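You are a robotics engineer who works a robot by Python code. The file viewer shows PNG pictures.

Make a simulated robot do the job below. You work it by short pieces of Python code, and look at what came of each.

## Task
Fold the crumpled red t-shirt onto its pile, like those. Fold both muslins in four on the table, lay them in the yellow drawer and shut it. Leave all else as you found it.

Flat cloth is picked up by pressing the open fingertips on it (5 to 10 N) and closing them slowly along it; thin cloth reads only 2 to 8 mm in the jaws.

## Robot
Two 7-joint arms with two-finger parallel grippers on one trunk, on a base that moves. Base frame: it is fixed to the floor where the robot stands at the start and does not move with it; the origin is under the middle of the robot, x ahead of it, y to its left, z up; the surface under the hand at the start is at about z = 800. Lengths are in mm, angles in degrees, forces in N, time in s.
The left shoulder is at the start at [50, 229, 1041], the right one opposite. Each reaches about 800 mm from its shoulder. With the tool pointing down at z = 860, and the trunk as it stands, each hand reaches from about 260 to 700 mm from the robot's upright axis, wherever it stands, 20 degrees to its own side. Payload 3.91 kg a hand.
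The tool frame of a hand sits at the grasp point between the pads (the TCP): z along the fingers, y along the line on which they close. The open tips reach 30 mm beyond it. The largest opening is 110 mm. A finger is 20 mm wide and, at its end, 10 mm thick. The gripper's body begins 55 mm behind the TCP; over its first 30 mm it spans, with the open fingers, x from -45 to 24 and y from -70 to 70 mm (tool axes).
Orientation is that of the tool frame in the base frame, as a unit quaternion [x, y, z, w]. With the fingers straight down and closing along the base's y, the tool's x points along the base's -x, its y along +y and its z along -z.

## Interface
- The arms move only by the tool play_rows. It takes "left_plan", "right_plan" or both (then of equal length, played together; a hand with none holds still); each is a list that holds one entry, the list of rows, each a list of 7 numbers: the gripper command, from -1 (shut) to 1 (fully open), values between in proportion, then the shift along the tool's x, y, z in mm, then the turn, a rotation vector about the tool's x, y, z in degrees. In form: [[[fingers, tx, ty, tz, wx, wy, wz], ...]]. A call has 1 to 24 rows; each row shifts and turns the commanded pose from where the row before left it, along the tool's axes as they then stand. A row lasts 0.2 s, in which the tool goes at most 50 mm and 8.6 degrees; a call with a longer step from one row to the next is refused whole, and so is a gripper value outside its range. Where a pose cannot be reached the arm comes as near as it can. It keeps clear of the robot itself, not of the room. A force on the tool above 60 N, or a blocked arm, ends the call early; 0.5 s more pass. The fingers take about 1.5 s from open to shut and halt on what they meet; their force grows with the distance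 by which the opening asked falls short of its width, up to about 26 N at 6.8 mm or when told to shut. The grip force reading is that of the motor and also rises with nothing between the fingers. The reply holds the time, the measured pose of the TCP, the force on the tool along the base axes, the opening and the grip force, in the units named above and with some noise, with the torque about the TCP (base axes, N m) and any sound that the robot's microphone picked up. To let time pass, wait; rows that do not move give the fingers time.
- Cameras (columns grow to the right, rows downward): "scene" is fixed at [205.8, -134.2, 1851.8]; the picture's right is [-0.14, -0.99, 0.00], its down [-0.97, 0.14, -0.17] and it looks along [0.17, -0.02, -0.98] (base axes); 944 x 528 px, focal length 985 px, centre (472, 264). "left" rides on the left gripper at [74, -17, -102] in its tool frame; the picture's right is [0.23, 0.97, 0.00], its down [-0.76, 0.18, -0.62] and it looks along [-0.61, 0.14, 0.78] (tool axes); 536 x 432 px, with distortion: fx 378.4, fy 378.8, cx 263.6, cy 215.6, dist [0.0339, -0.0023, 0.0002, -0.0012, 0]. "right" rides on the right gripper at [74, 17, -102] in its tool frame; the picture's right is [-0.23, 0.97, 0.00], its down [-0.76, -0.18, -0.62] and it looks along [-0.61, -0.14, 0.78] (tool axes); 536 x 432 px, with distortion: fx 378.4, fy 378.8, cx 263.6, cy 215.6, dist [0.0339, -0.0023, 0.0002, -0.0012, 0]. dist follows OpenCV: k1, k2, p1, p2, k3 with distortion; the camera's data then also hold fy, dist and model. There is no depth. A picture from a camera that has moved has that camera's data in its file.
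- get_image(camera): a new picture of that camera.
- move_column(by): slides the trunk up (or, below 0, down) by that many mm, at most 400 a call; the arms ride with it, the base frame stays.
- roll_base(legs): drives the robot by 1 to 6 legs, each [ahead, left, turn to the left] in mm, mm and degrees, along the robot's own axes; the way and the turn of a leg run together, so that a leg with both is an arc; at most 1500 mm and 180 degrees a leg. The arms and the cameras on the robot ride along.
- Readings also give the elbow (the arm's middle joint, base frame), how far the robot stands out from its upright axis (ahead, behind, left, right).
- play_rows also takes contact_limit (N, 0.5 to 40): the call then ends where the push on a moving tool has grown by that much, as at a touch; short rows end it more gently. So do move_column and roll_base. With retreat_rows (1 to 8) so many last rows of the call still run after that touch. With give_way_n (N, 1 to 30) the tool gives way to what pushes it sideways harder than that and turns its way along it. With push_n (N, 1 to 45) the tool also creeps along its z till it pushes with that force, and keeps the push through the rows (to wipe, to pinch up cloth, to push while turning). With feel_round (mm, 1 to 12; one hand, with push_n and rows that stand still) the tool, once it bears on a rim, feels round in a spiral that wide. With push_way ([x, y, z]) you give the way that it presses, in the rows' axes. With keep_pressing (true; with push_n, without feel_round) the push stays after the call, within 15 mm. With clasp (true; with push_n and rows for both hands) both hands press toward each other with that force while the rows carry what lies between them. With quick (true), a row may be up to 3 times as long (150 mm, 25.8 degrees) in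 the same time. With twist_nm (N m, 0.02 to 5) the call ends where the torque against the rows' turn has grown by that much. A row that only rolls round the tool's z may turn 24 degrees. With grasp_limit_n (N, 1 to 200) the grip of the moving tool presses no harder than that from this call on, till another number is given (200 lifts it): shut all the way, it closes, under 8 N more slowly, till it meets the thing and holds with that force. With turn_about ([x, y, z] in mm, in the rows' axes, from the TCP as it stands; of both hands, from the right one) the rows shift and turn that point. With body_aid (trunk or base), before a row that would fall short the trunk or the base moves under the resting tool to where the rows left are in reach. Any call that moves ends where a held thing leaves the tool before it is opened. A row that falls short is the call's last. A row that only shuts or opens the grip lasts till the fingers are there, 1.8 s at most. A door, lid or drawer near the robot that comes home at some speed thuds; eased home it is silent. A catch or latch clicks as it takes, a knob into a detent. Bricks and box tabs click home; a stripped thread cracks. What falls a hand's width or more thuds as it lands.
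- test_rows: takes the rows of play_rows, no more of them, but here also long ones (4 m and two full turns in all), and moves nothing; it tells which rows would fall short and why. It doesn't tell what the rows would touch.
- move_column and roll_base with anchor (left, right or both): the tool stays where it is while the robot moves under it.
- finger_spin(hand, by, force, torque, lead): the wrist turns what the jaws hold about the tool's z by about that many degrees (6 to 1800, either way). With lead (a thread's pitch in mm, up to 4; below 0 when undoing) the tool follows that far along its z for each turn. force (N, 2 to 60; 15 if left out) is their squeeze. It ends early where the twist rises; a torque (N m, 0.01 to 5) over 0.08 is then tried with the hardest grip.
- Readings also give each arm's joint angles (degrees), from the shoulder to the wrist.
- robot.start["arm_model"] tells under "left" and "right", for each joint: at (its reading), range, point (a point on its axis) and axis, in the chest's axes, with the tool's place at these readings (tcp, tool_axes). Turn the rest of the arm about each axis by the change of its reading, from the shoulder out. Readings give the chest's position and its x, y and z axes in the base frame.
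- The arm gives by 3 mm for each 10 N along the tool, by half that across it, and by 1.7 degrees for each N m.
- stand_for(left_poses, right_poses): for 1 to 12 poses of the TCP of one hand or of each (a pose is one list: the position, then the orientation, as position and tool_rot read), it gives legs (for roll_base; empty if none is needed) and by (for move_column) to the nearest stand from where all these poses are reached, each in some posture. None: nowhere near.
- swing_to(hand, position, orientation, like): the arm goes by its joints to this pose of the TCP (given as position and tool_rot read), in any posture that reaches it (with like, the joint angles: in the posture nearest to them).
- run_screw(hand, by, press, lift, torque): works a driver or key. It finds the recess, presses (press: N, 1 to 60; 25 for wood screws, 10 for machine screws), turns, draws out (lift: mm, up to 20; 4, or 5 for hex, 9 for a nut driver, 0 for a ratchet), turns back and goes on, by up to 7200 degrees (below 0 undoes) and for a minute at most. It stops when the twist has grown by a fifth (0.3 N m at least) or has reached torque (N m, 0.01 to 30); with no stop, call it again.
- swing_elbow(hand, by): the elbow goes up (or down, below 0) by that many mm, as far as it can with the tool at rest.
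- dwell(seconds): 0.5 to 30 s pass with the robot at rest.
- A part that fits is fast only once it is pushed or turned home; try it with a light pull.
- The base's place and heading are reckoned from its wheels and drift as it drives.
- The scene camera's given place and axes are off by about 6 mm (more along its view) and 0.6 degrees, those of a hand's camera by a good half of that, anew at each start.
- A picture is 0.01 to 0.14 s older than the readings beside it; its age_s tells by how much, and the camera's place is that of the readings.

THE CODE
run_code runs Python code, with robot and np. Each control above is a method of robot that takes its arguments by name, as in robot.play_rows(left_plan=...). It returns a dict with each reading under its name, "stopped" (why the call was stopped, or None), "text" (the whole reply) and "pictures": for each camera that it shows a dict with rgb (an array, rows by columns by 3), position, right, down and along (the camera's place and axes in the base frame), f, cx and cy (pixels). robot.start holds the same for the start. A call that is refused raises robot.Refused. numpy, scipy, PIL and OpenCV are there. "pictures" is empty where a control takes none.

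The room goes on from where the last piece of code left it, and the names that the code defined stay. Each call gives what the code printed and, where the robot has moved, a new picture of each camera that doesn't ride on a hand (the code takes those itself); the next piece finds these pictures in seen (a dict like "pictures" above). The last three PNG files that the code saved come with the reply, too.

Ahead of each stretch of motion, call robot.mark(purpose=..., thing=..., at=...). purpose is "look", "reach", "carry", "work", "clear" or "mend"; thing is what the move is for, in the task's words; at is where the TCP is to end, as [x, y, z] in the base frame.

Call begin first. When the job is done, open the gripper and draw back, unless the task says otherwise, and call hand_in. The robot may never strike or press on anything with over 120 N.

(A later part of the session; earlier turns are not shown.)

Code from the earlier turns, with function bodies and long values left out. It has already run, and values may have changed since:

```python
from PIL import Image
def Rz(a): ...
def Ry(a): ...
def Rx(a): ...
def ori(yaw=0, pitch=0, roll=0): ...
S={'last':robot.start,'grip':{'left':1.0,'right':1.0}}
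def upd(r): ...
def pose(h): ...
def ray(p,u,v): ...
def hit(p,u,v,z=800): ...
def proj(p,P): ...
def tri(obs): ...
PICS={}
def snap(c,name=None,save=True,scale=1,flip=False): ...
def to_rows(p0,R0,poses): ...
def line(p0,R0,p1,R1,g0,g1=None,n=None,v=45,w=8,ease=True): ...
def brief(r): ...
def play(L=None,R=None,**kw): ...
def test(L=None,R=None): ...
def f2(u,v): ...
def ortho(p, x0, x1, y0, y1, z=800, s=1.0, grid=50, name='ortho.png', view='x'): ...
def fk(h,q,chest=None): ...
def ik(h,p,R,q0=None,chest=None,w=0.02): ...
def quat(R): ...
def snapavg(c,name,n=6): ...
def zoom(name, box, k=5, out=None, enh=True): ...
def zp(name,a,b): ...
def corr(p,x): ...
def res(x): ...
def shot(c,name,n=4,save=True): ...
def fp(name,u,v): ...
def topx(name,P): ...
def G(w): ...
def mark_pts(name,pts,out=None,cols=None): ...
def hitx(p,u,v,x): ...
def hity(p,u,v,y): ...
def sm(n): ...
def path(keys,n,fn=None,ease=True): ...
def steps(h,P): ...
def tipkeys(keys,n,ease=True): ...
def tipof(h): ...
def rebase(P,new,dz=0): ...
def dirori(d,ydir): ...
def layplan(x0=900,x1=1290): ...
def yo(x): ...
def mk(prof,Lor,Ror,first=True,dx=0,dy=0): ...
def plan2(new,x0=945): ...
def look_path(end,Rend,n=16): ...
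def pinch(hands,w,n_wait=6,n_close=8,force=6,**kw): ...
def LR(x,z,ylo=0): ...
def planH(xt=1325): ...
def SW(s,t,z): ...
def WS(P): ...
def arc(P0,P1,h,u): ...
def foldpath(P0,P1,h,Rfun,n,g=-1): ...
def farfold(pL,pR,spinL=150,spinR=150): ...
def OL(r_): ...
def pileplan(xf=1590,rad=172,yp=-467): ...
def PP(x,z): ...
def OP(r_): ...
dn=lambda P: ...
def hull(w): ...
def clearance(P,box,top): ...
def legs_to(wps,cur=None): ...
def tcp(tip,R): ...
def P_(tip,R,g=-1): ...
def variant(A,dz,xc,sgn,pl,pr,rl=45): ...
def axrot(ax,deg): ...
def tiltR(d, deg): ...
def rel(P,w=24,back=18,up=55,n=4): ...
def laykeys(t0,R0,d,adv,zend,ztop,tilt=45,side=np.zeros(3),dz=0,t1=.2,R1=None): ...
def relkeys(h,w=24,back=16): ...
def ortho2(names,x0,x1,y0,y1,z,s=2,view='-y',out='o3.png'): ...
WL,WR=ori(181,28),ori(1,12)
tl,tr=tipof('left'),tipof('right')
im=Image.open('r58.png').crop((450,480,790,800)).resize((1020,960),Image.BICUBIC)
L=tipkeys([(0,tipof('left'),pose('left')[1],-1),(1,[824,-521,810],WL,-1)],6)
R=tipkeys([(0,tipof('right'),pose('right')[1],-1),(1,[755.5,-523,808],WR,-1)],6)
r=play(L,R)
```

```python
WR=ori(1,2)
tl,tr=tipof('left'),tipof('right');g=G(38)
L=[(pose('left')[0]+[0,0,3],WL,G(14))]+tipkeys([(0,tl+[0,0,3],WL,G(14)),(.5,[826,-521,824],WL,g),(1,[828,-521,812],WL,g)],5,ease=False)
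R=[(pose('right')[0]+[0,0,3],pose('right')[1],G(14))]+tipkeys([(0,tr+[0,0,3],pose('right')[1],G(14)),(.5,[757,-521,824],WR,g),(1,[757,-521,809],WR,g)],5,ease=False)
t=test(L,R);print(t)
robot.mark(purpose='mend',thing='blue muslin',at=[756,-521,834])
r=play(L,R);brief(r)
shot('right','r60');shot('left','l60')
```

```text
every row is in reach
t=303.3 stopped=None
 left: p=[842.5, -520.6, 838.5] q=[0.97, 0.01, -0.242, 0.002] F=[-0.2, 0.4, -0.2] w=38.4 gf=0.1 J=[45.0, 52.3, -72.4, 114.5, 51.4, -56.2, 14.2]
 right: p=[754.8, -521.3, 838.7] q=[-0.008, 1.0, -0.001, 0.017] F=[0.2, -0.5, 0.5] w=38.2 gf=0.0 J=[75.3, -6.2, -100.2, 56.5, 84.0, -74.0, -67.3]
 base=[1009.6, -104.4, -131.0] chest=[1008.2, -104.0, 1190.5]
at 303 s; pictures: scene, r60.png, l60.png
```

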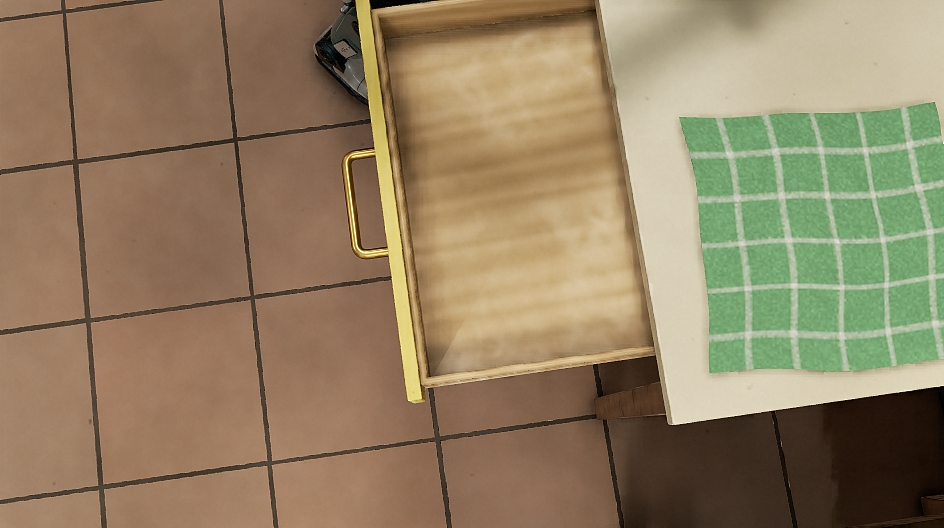

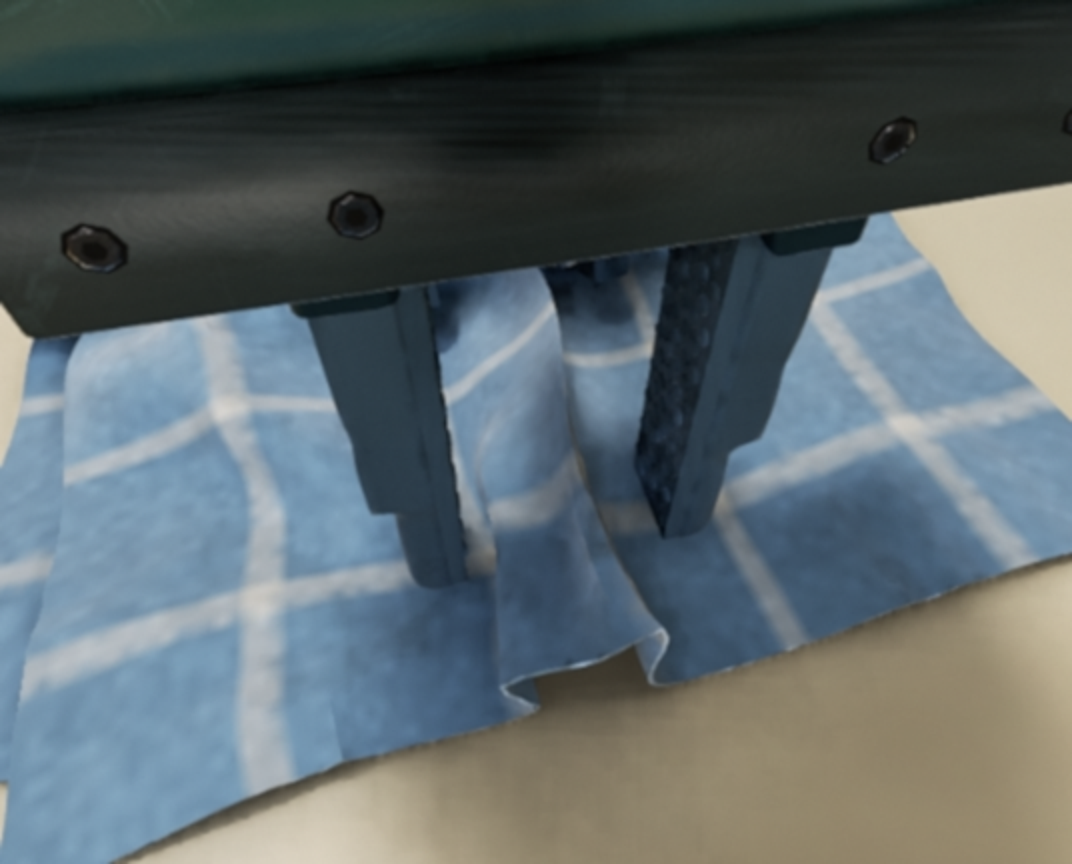

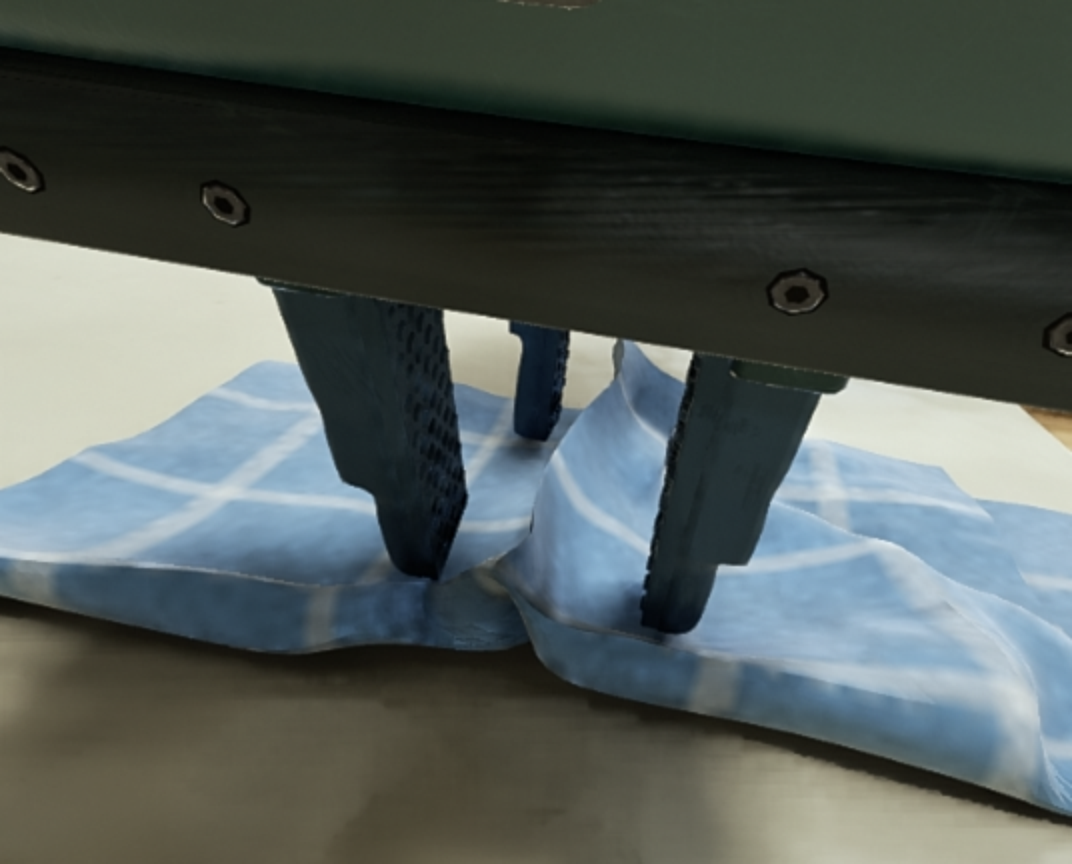

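```python
n=7
def sp(h,w0,w1,dy):
    Rr=pose(h)[1];s=Rr.T@np.array([0,dy/n,0])
    return [[G(w0),0,0,0,0,0,0]]*5+[[float(G(w0+(w1-w0)*(i+1)/n)),*map(float,s),0,0,0] for i in range(n)]+[[float(G(w1)),0,0,0,0,0,0]]
r=upd(robot.play_rows(left_plan=[sp('left',38,76,2)],right_plan=[sp('right',38,104,6)],push_n=3));brief(r)
S['grip']['left']=G(76);S['grip']['right']=G(104)
shot('right','r61');shot('left','l61')
ortho2(['r61','l61'],690,900,-690,-350,803,2.4,out='/tmp/o4.png')
Image.open('/tmp/o4.png').save('o4.png')
```

```text
t=310.2 stopped=None
 left: p=[839.0, -518.7, 832.9] q=[0.969, 0.01, -0.245, 0.001] F=[0.9, 0.0, 4.5] w=75.8 gf=0.0 J=[44.4, 51.4, -72.4, 113.6, 50.6, -55.7, 14.3]
 right: p=[755.9, -514.8, 832.7] q=[-0.008, 1.0, -0.003, 0.016] F=[0.1, -0.9, 2.4] w=103.5 gf=0.1 J=[74.6, -5.0, -100.5, 58.8, 82.8, -73.4, -66.0]
 base=[1009.6, -104.4, -131.0] chest=[1008.4, -103.7, 1190.5]
at 310 s; pictures: scene, _o.png, o4.png, o4.png
```

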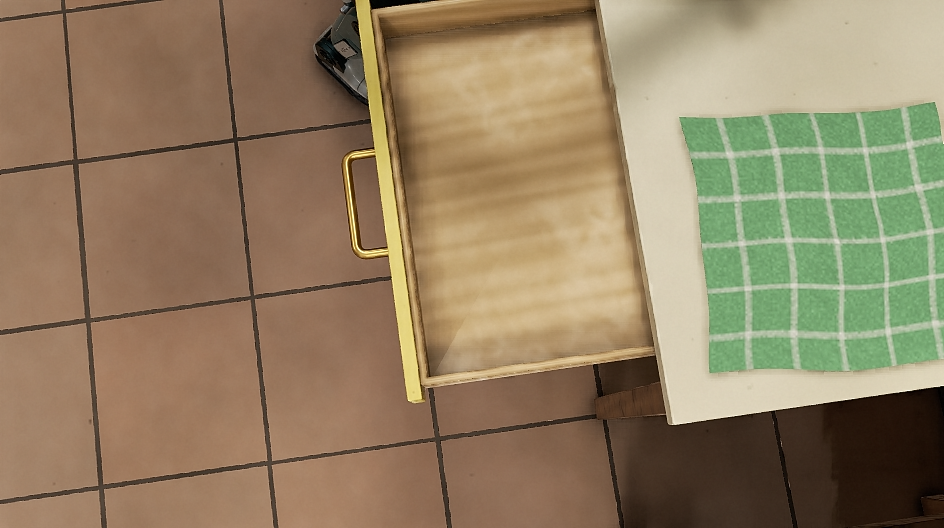

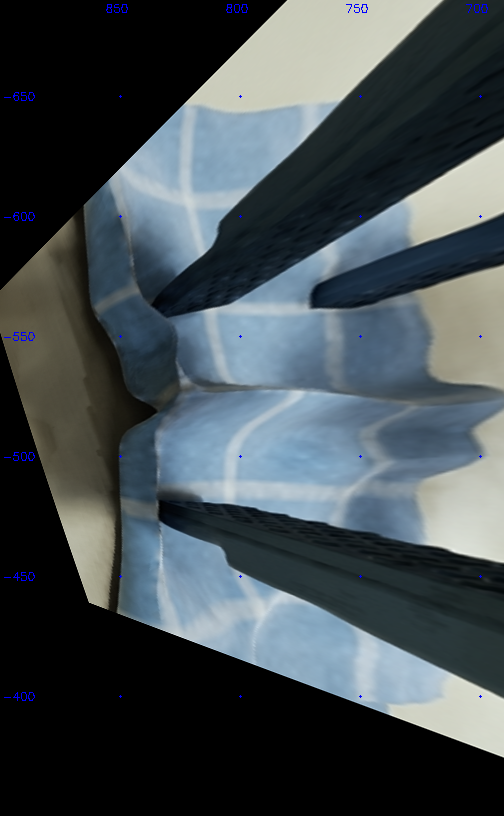

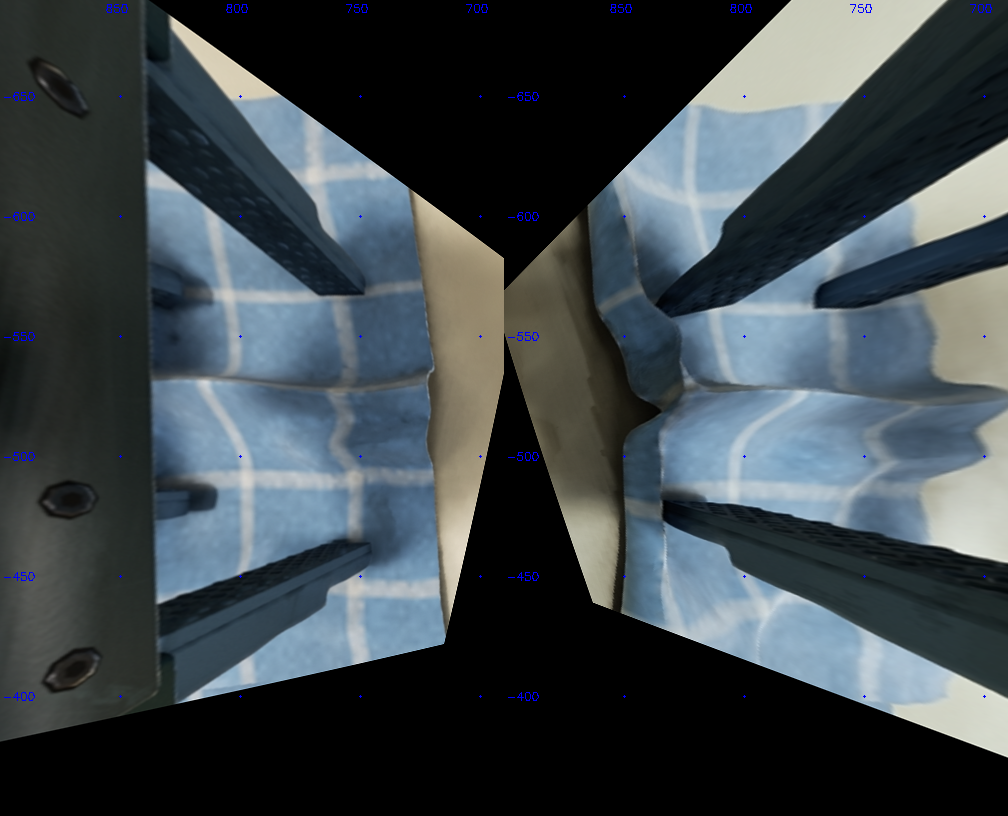

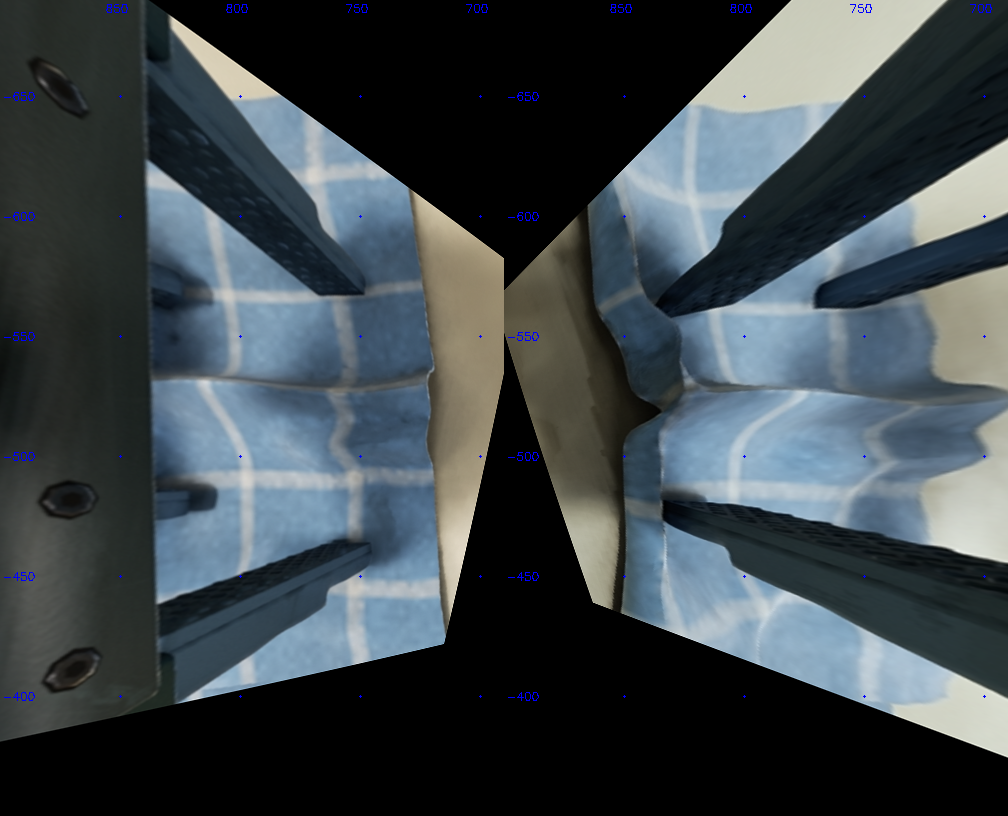

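```python
def ortho2(names,x0,x1,y0,y1,z,s=2,view='-y',out='o3.png'):
    ims=[]
    for nm in names:
        ortho(PICS[nm],x0,x1,y0,y1,z,s,50,'/tmp/_o.bmp',view);ims.append(np.array(Image.open('/tmp/_o.bmp')))
    Image.fromarray(np.hstack(ims)).save(out)
shot('right','r61');shot('left','l61')
```

```text
at 310 s; pictures: r61.png, l61.png
```

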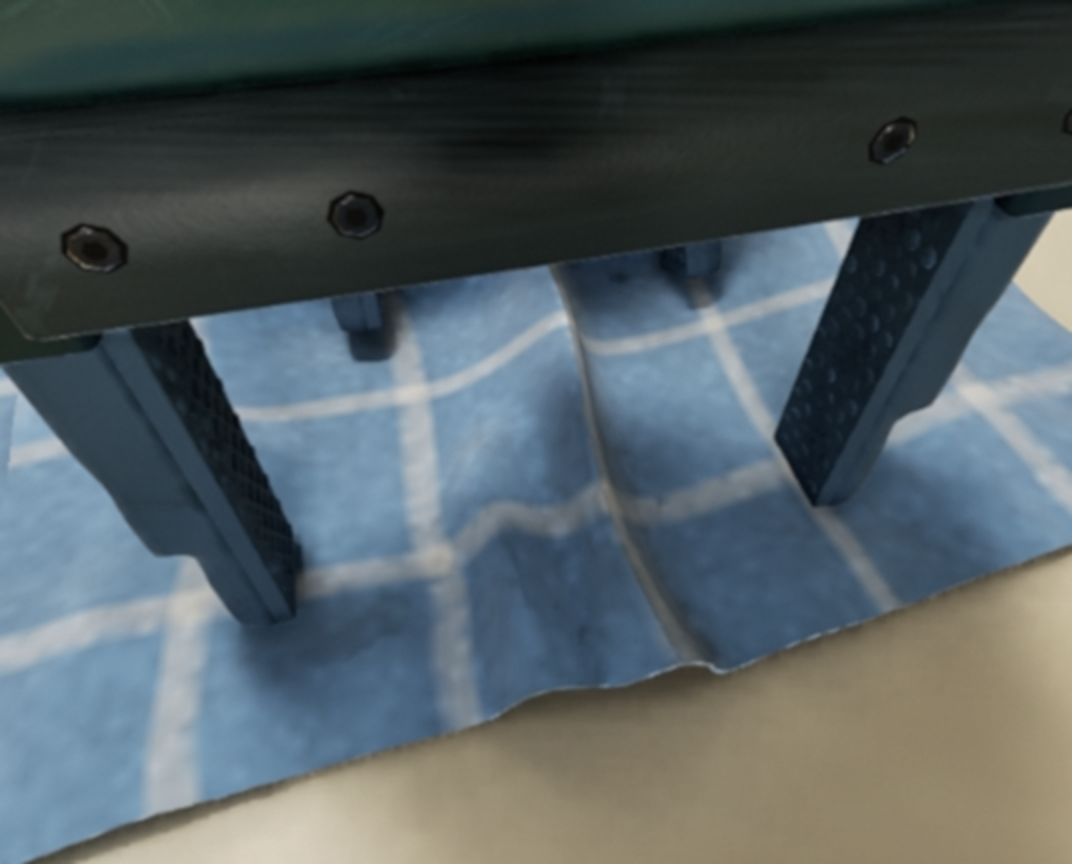

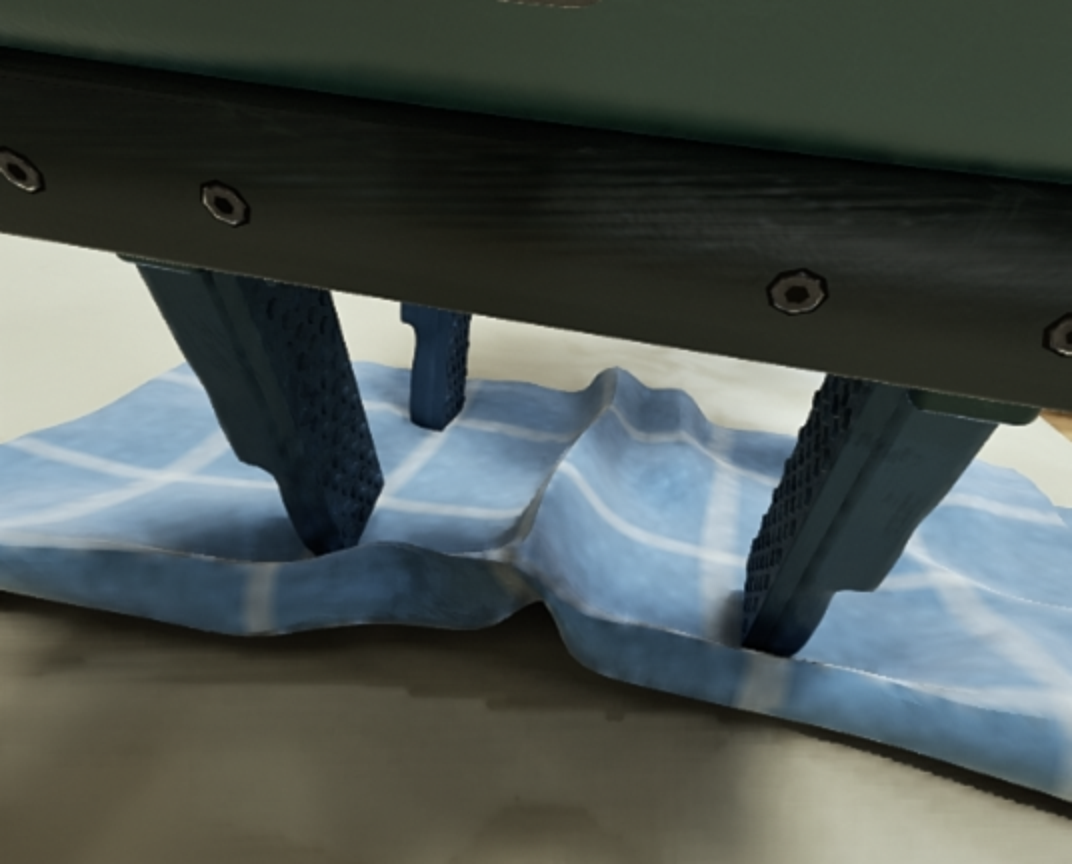

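```python
tl,tr=tipof('left'),tipof('right');w=70;g=G(w)
L=tipkeys([(0,tl,WL,G(76)),(.35,tl+[2,0,9],WL,G(76)),(.8,[827,-520,815],WL,g),(1,[827,-520,811],WL,g)],5,ease=False)
R=tipkeys([(0,tr,WR,G(104)),(.2,tr+[0,0,9],WR,G(104)),(.8,[757,-521,812],WR,g),(1,[757,-521,807],WR,g)],5,ease=False)
r=play(L,R)
robot.mark(purpose='work',thing='blue muslin',at=[756,-521,832])
r=pinch(['left','right'],w,n_wait=6,n_close=14,force=9);brief(r)
shot('right','r62');shot('left','l62')
```

```text
t=323.6 stopped=None
 left: p=[835.2, -519.5, 833.1] q=[0.97, 0.006, -0.244, 0.003] F=[0.3, 1.4, 10.2] w=6.3 gf=5.6 J=[44.5, 50.6, -72.3, 112.8, 50.7, -56.0, 13.5]
 right: p=[756.3, -521.6, 832.6] q=[-0.006, 1.0, -0.001, 0.016] F=[-0.2, -0.7, 9.0] w=8.2 gf=13.9 J=[74.0, -6.8, -99.5, 55.0, 82.7, -74.1, -67.7]
 base=[1009.6, -104.4, -131.0] chest=[1008.7, -102.8, 1190.4]
at 324 s; pictures: scene, r62.png, l62.png
```

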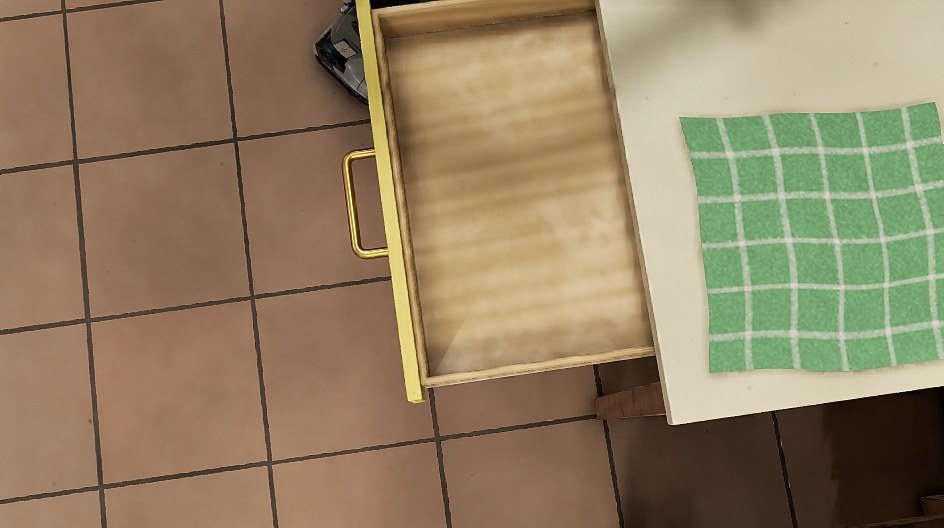

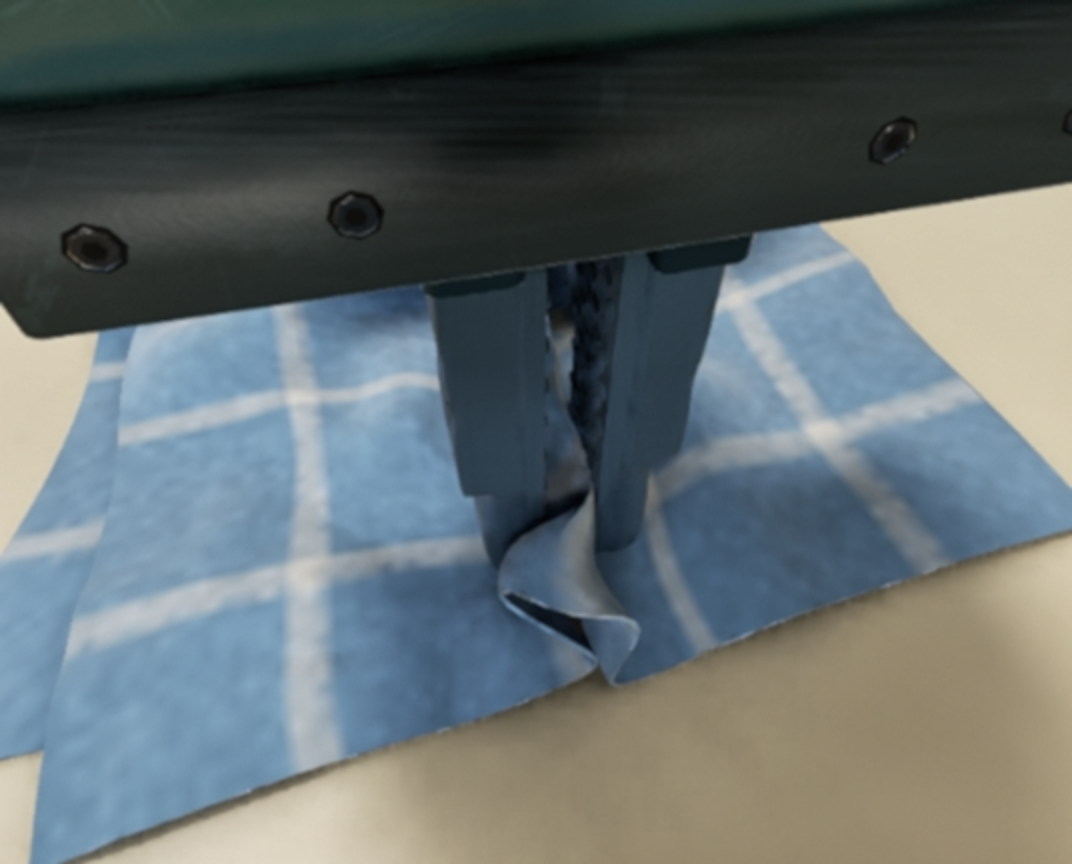

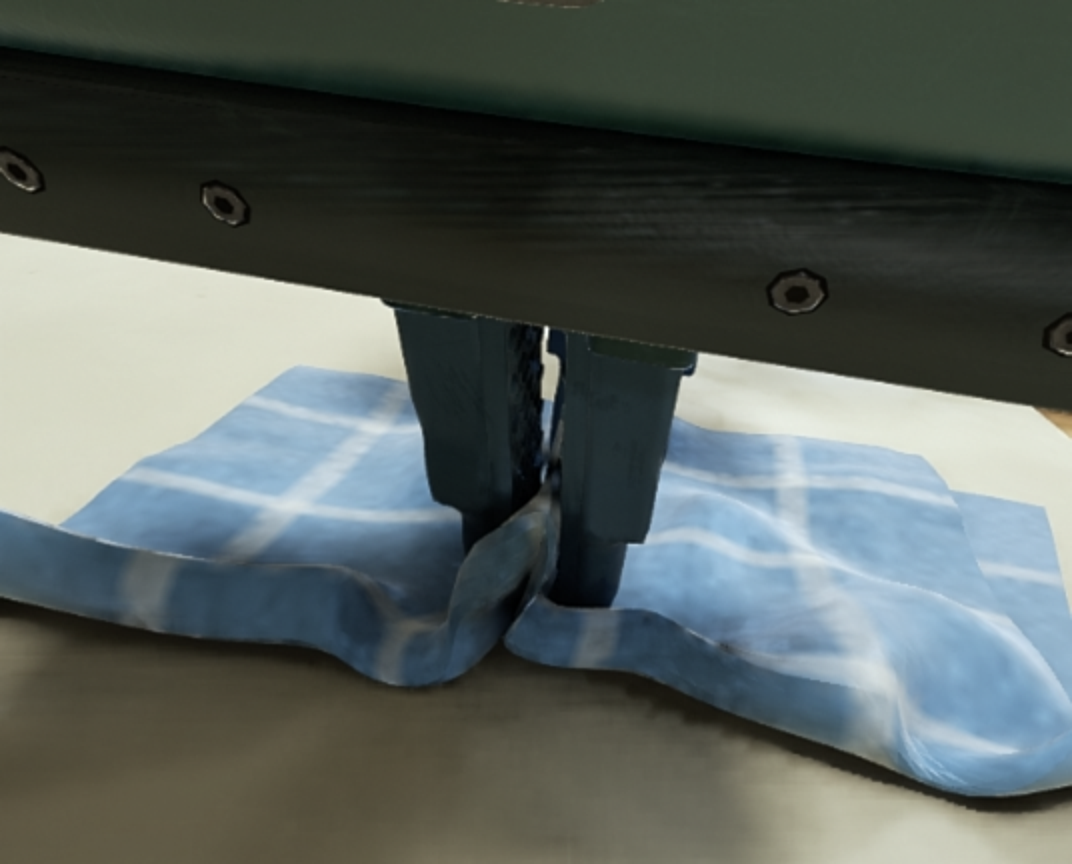

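```python
tl,tr=tipof('left'),tipof('right')
L=[(*pose('left'),-1)]+tipkeys([(0,tl,pose('left')[1],-1),(1,tl+[0,0,60],WL,-1)],4)
R=[(*pose('right'),-1)]+tipkeys([(0,tr,pose('right')[1],-1),(1,tr+[0,0,60],WR,-1)],4)
robot.mark(purpose='work',thing='blue muslin',at=[756,-521,960])
r=play(L,R);brief(r)
shot('right','r63');shot('left','l63')
```

```text
t=325.4 stopped=None
 left: p=[836.0, -519.9, 887.4] q=[0.971, 0.007, -0.239, 0.003] F=[0.2, 0.6, -0.6] w=2.7 gf=26.4 J=[49.3, 52.6, -69.0, 118.6, 56.4, -63.3, 14.9]
 right: p=[755.9, -521.5, 888.2] q=[-0.01, 1.0, 0.001, 0.016] F=[0.2, 0.0, -0.3] w=2.7 gf=26.1 J=[79.1, -4.4, -95.8, 61.4, 84.5, -79.8, -65.4]
 base=[1009.6, -104.4, -131.0] chest=[1008.0, -104.1, 1190.4]
at 325 s; pictures: scene, r63.png, l63.png
```

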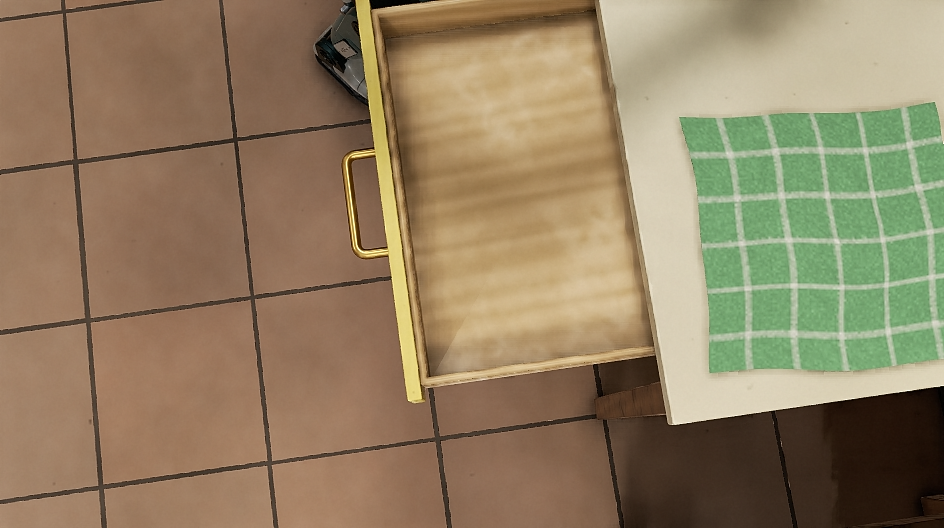

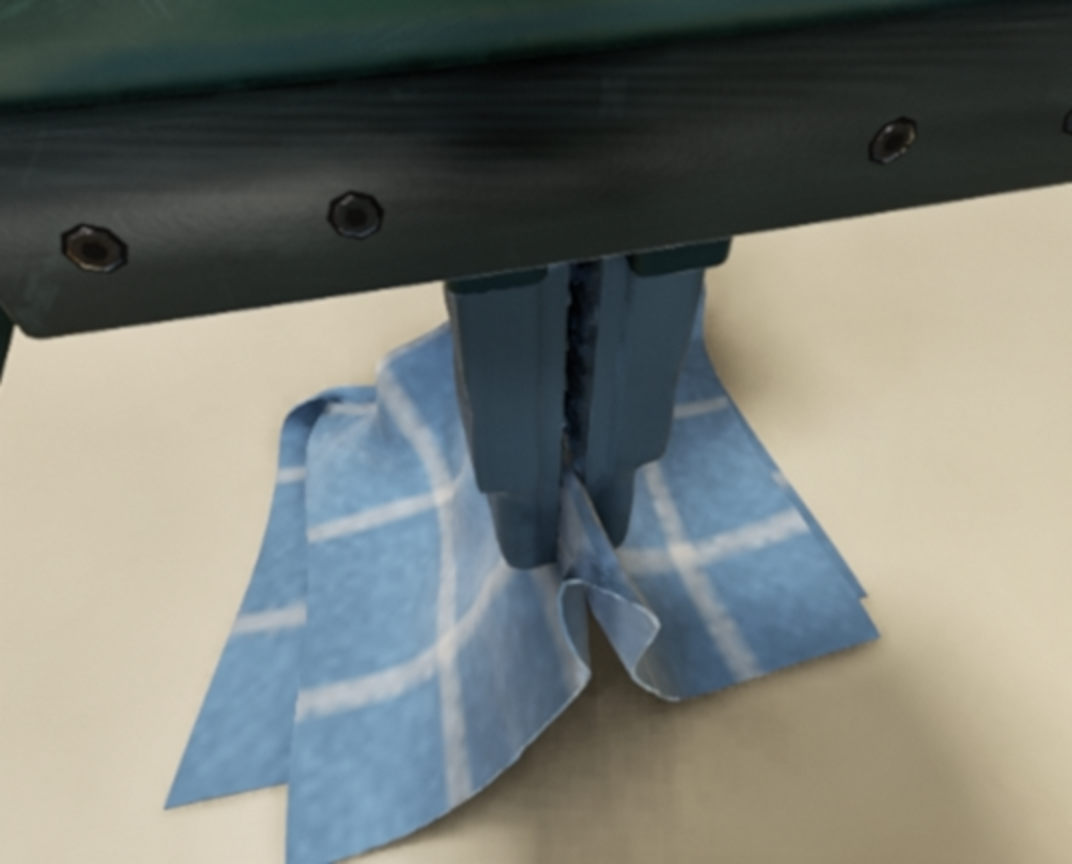

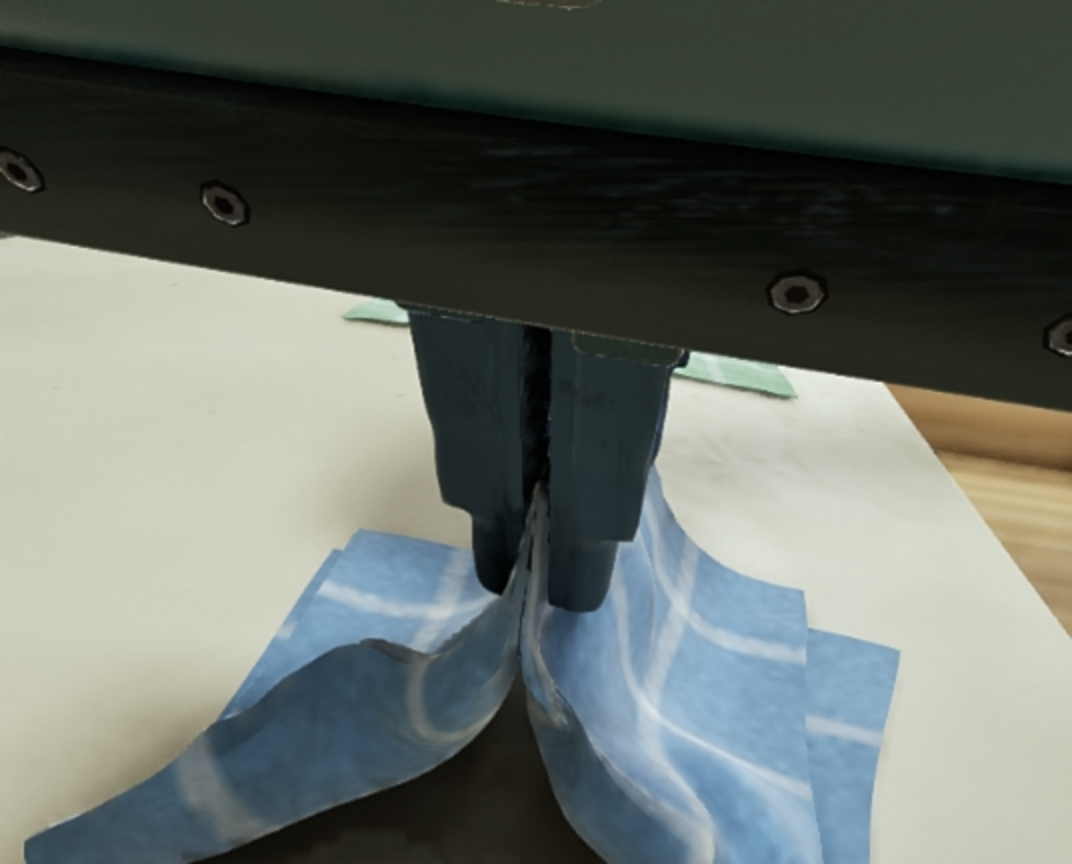

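```python
for u,v in[(803,590),(898,650),(360,530),(337,549)]:print(hit(*fp('l63',u,v),802).round())
for u,v in[(165,808),(879,637),(866,597)]:print(hit(*fp('r63',u,v),802).round())
tl,tr=tipof('left'),tipof('right')
L=tipkeys([(0,tl,pose('left')[1],-1),(1,tl+[0,0,82],WL,-1)],5)
R=tipkeys([(0,tr,pose('right')[1],-1),(1,tr+[0,0,82],WR,-1)],5)
r=play(L,R);brief(r)
shot('right','r64');shot('left','l64')
```

```text
[ 719. -449.  802.]
[ 741. -423.  802.]
[ 742. -598.  802.]
[ 755. -600.  802.]
[ 737. -428.  802.]
[ 740. -603.  802.]
[ 752. -605.  802.]
t=326.8 stopped=None
 left: p=[835.7, -518.9, 969.7] q=[0.971, 0.01, -0.239, 0.003] F=[0.1, 0.3, -0.5] w=2.7 gf=25.7 J=[57.6, 53.4, -63.4, 124.0, 66.0, -73.6, 17.5]
 right: p=[755.4, -521.0, 969.5] q=[-0.01, 1.0, 0.0, 0.022] F=[0.2, -0.1, 0.0] w=2.7 gf=25.9 J=[86.8, -2.6, -91.3, 65.9, 89.7, -86.6, -63.7]
 base=[1009.6, -104.4, -131.0] chest=[1008.0, -104.1, 1190.6]
at 327 s; pictures: scene, r64.png, l64.png
```

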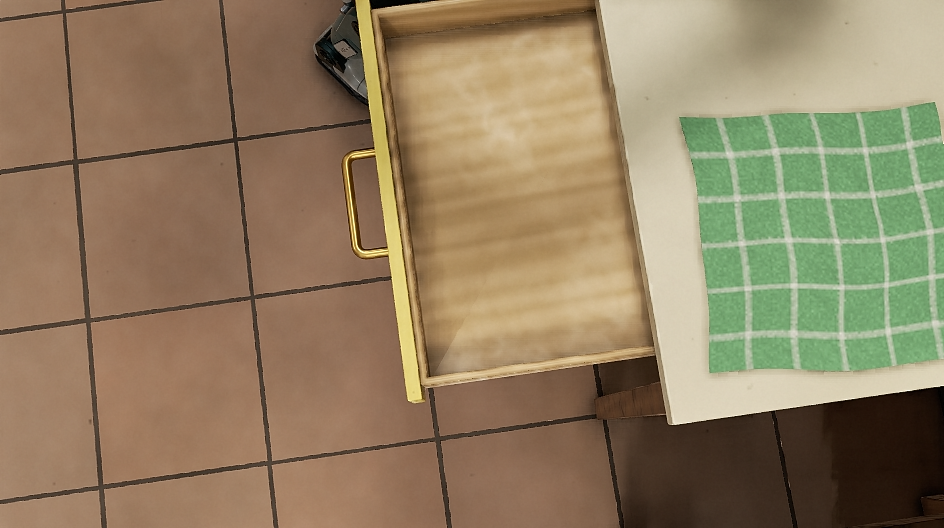

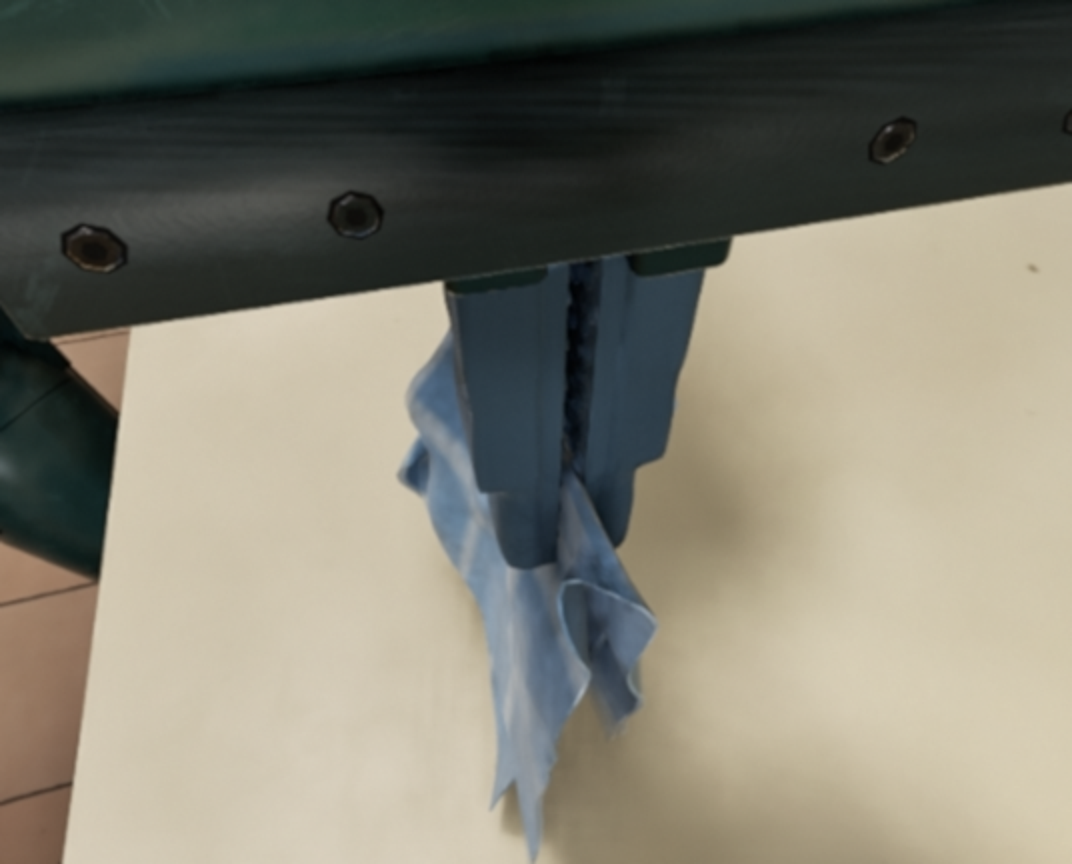

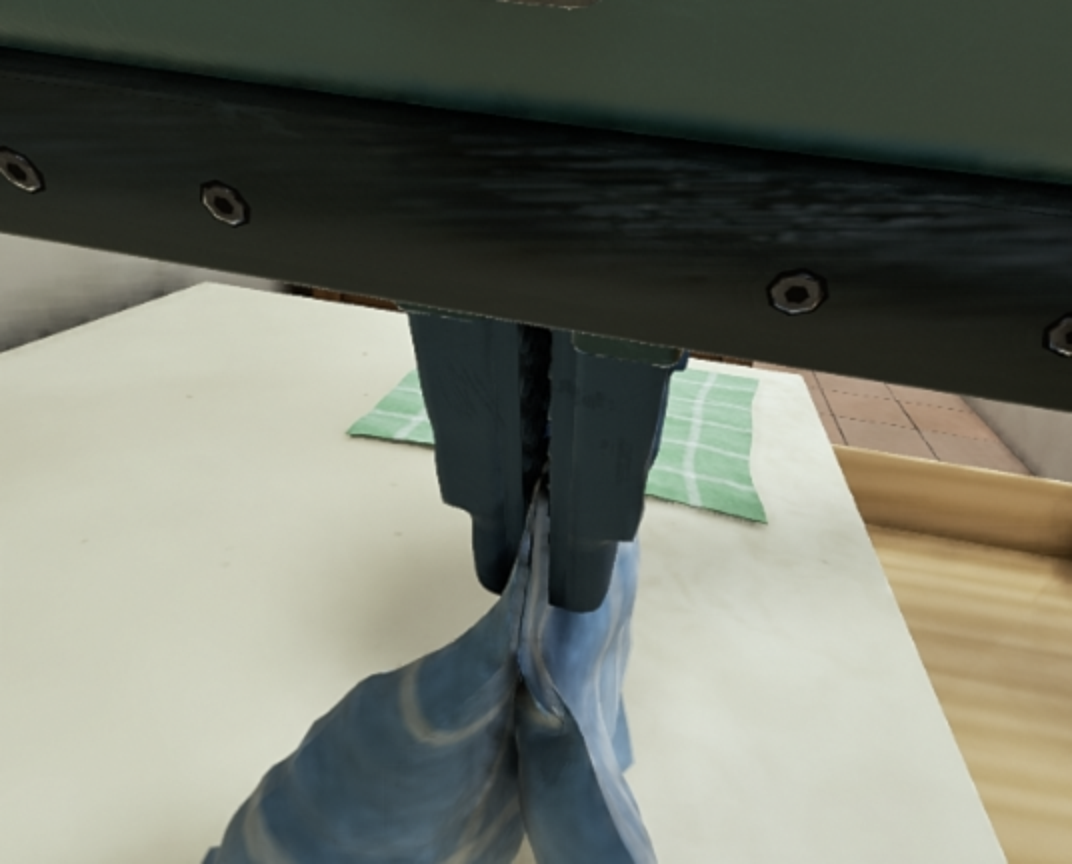

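```python
tl,tr=tipof('left'),tipof('right');RL0,RR0=pose('left')[1],pose('right')[1]
mid=(tl+tr)/2;Q=Rz(3.4-np.degrees(np.arctan2(*(tl-tr)[[1,0]])));print(tl,tr,Q[0])
c=Rz(3.4)@np.array([0,1,0.])
def rigid(keys,mid,tips,Rs,n,ease=True):
    """keys: (t, midpoint, world rotation of the pair); returns L,R pose lists"""
    return [tipkeys([(t,np.array(m,float)+W@(tp-mid),W@R0,-1) for t,m,W in keys],n,ease) for tp,R0 in zip(tips,Rs)]
end=np.array([645,-373,815.]);T=lambda a: tiltR(-c,a)@Q
def at(back,z): p=end-c*back;p[2]=z;return p
keys=[(0,mid,np.eye(3)),(.33,at(146,938),T(14)),(.5,at(116,905),T(28)),(.76,at(55,853),T(43)),(1,end,T(52))]
L,R=rigid(keys,mid,(tl,tr),(RL0,RR0),20)
print(steps('left',L),steps('right',R));print(test(L,R))
print(L[-1][0]+30*L[-1][1][:,2],R[-1][0]+30*R[-1][1][:,2])
body=[(0,12,30),(0,-12,30),(-45,70,-55),(-45,-70,-55),(24,70,-55),(24,-70,-55),(90,0,-102)]
for P in(L,R):
    p,Rr,_=P[-1];print([(p+Rr@np.array(q)).round().tolist() for q in body])
```

```text
[ 821.8 -519.2  943.1] [ 756.7 -521.   939.5] [ 1. -0.  0.]
(np.float64(31.0), np.float64(4.5)) (np.float64(30.9), np.float64(4.5))
every row is in reach
[ 677.4 -369.7  816.1] [ 612.6 -376.3  813.9]
[[678.0, -377.0, 826.0], [677.0, -362.0, 807.0], [675.0, -337.0, 930.0], [670.0, -251.0, 820.0], [737.0, -359.0, 911.0], [733.0, -273.0, 801.0], [815.0, -303.0, 863.0]]
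[[612.0, -369.0, 804.0], [613.0, -384.0, 823.0], [648.0, -263.0, 812.0], [652.0, -349.0, 923.0], [579.0, -269.0, 810.0], [583.0, -355.0, 921.0], [511.0, -281.0, 892.0]]
at 328 s; pictures: scene
```

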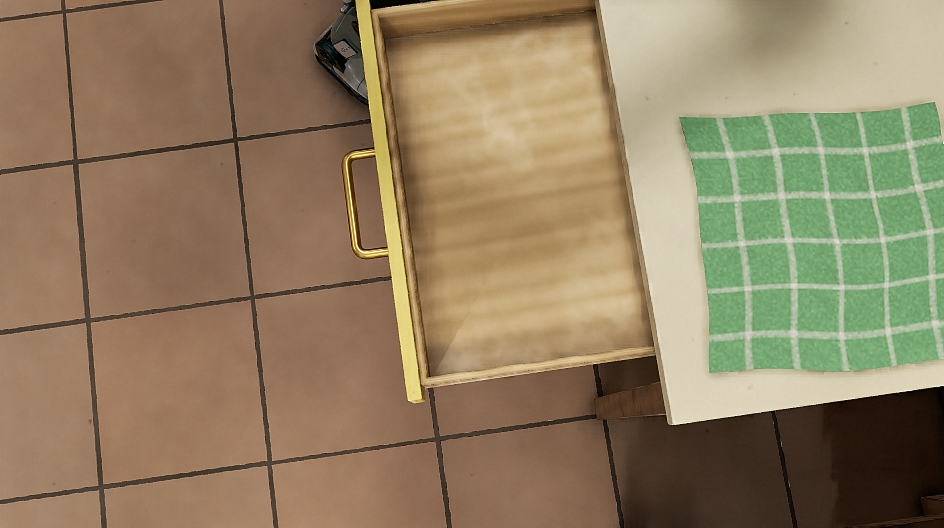

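```python
robot.mark(purpose='work',thing='blue muslin',at=list(R[-1][0].round()))
r=play(L,R);brief(r)
shot('right','r65');shot('left','l65');shot('scene','s65',save=False)
```

```text
t=332.2 stopped=None
 left: p=[689.7, -348.2, 833.4] q=[0.876, -0.079, -0.203, 0.43] F=[0.0, 0.4, -0.4] w=2.7 gf=25.6 J=[53.8, -5.9, -107.2, 89.3, 2.0, -104.1, 43.4]
 right: p=[609.7, -352.6, 832.2] q=[-0.034, 0.899, -0.436, 0.032] F=[0.2, -0.3, 0.3] w=2.9 gf=25.8 J=[48.0, 56.4, -86.3, 109.8, 28.7, -20.3, -54.7]
 base=[1009.6, -104.4, -131.0] chest=[1008.1, -103.9, 1191.2]
at 332 s; pictures: scene, r65.png, l65.png
```

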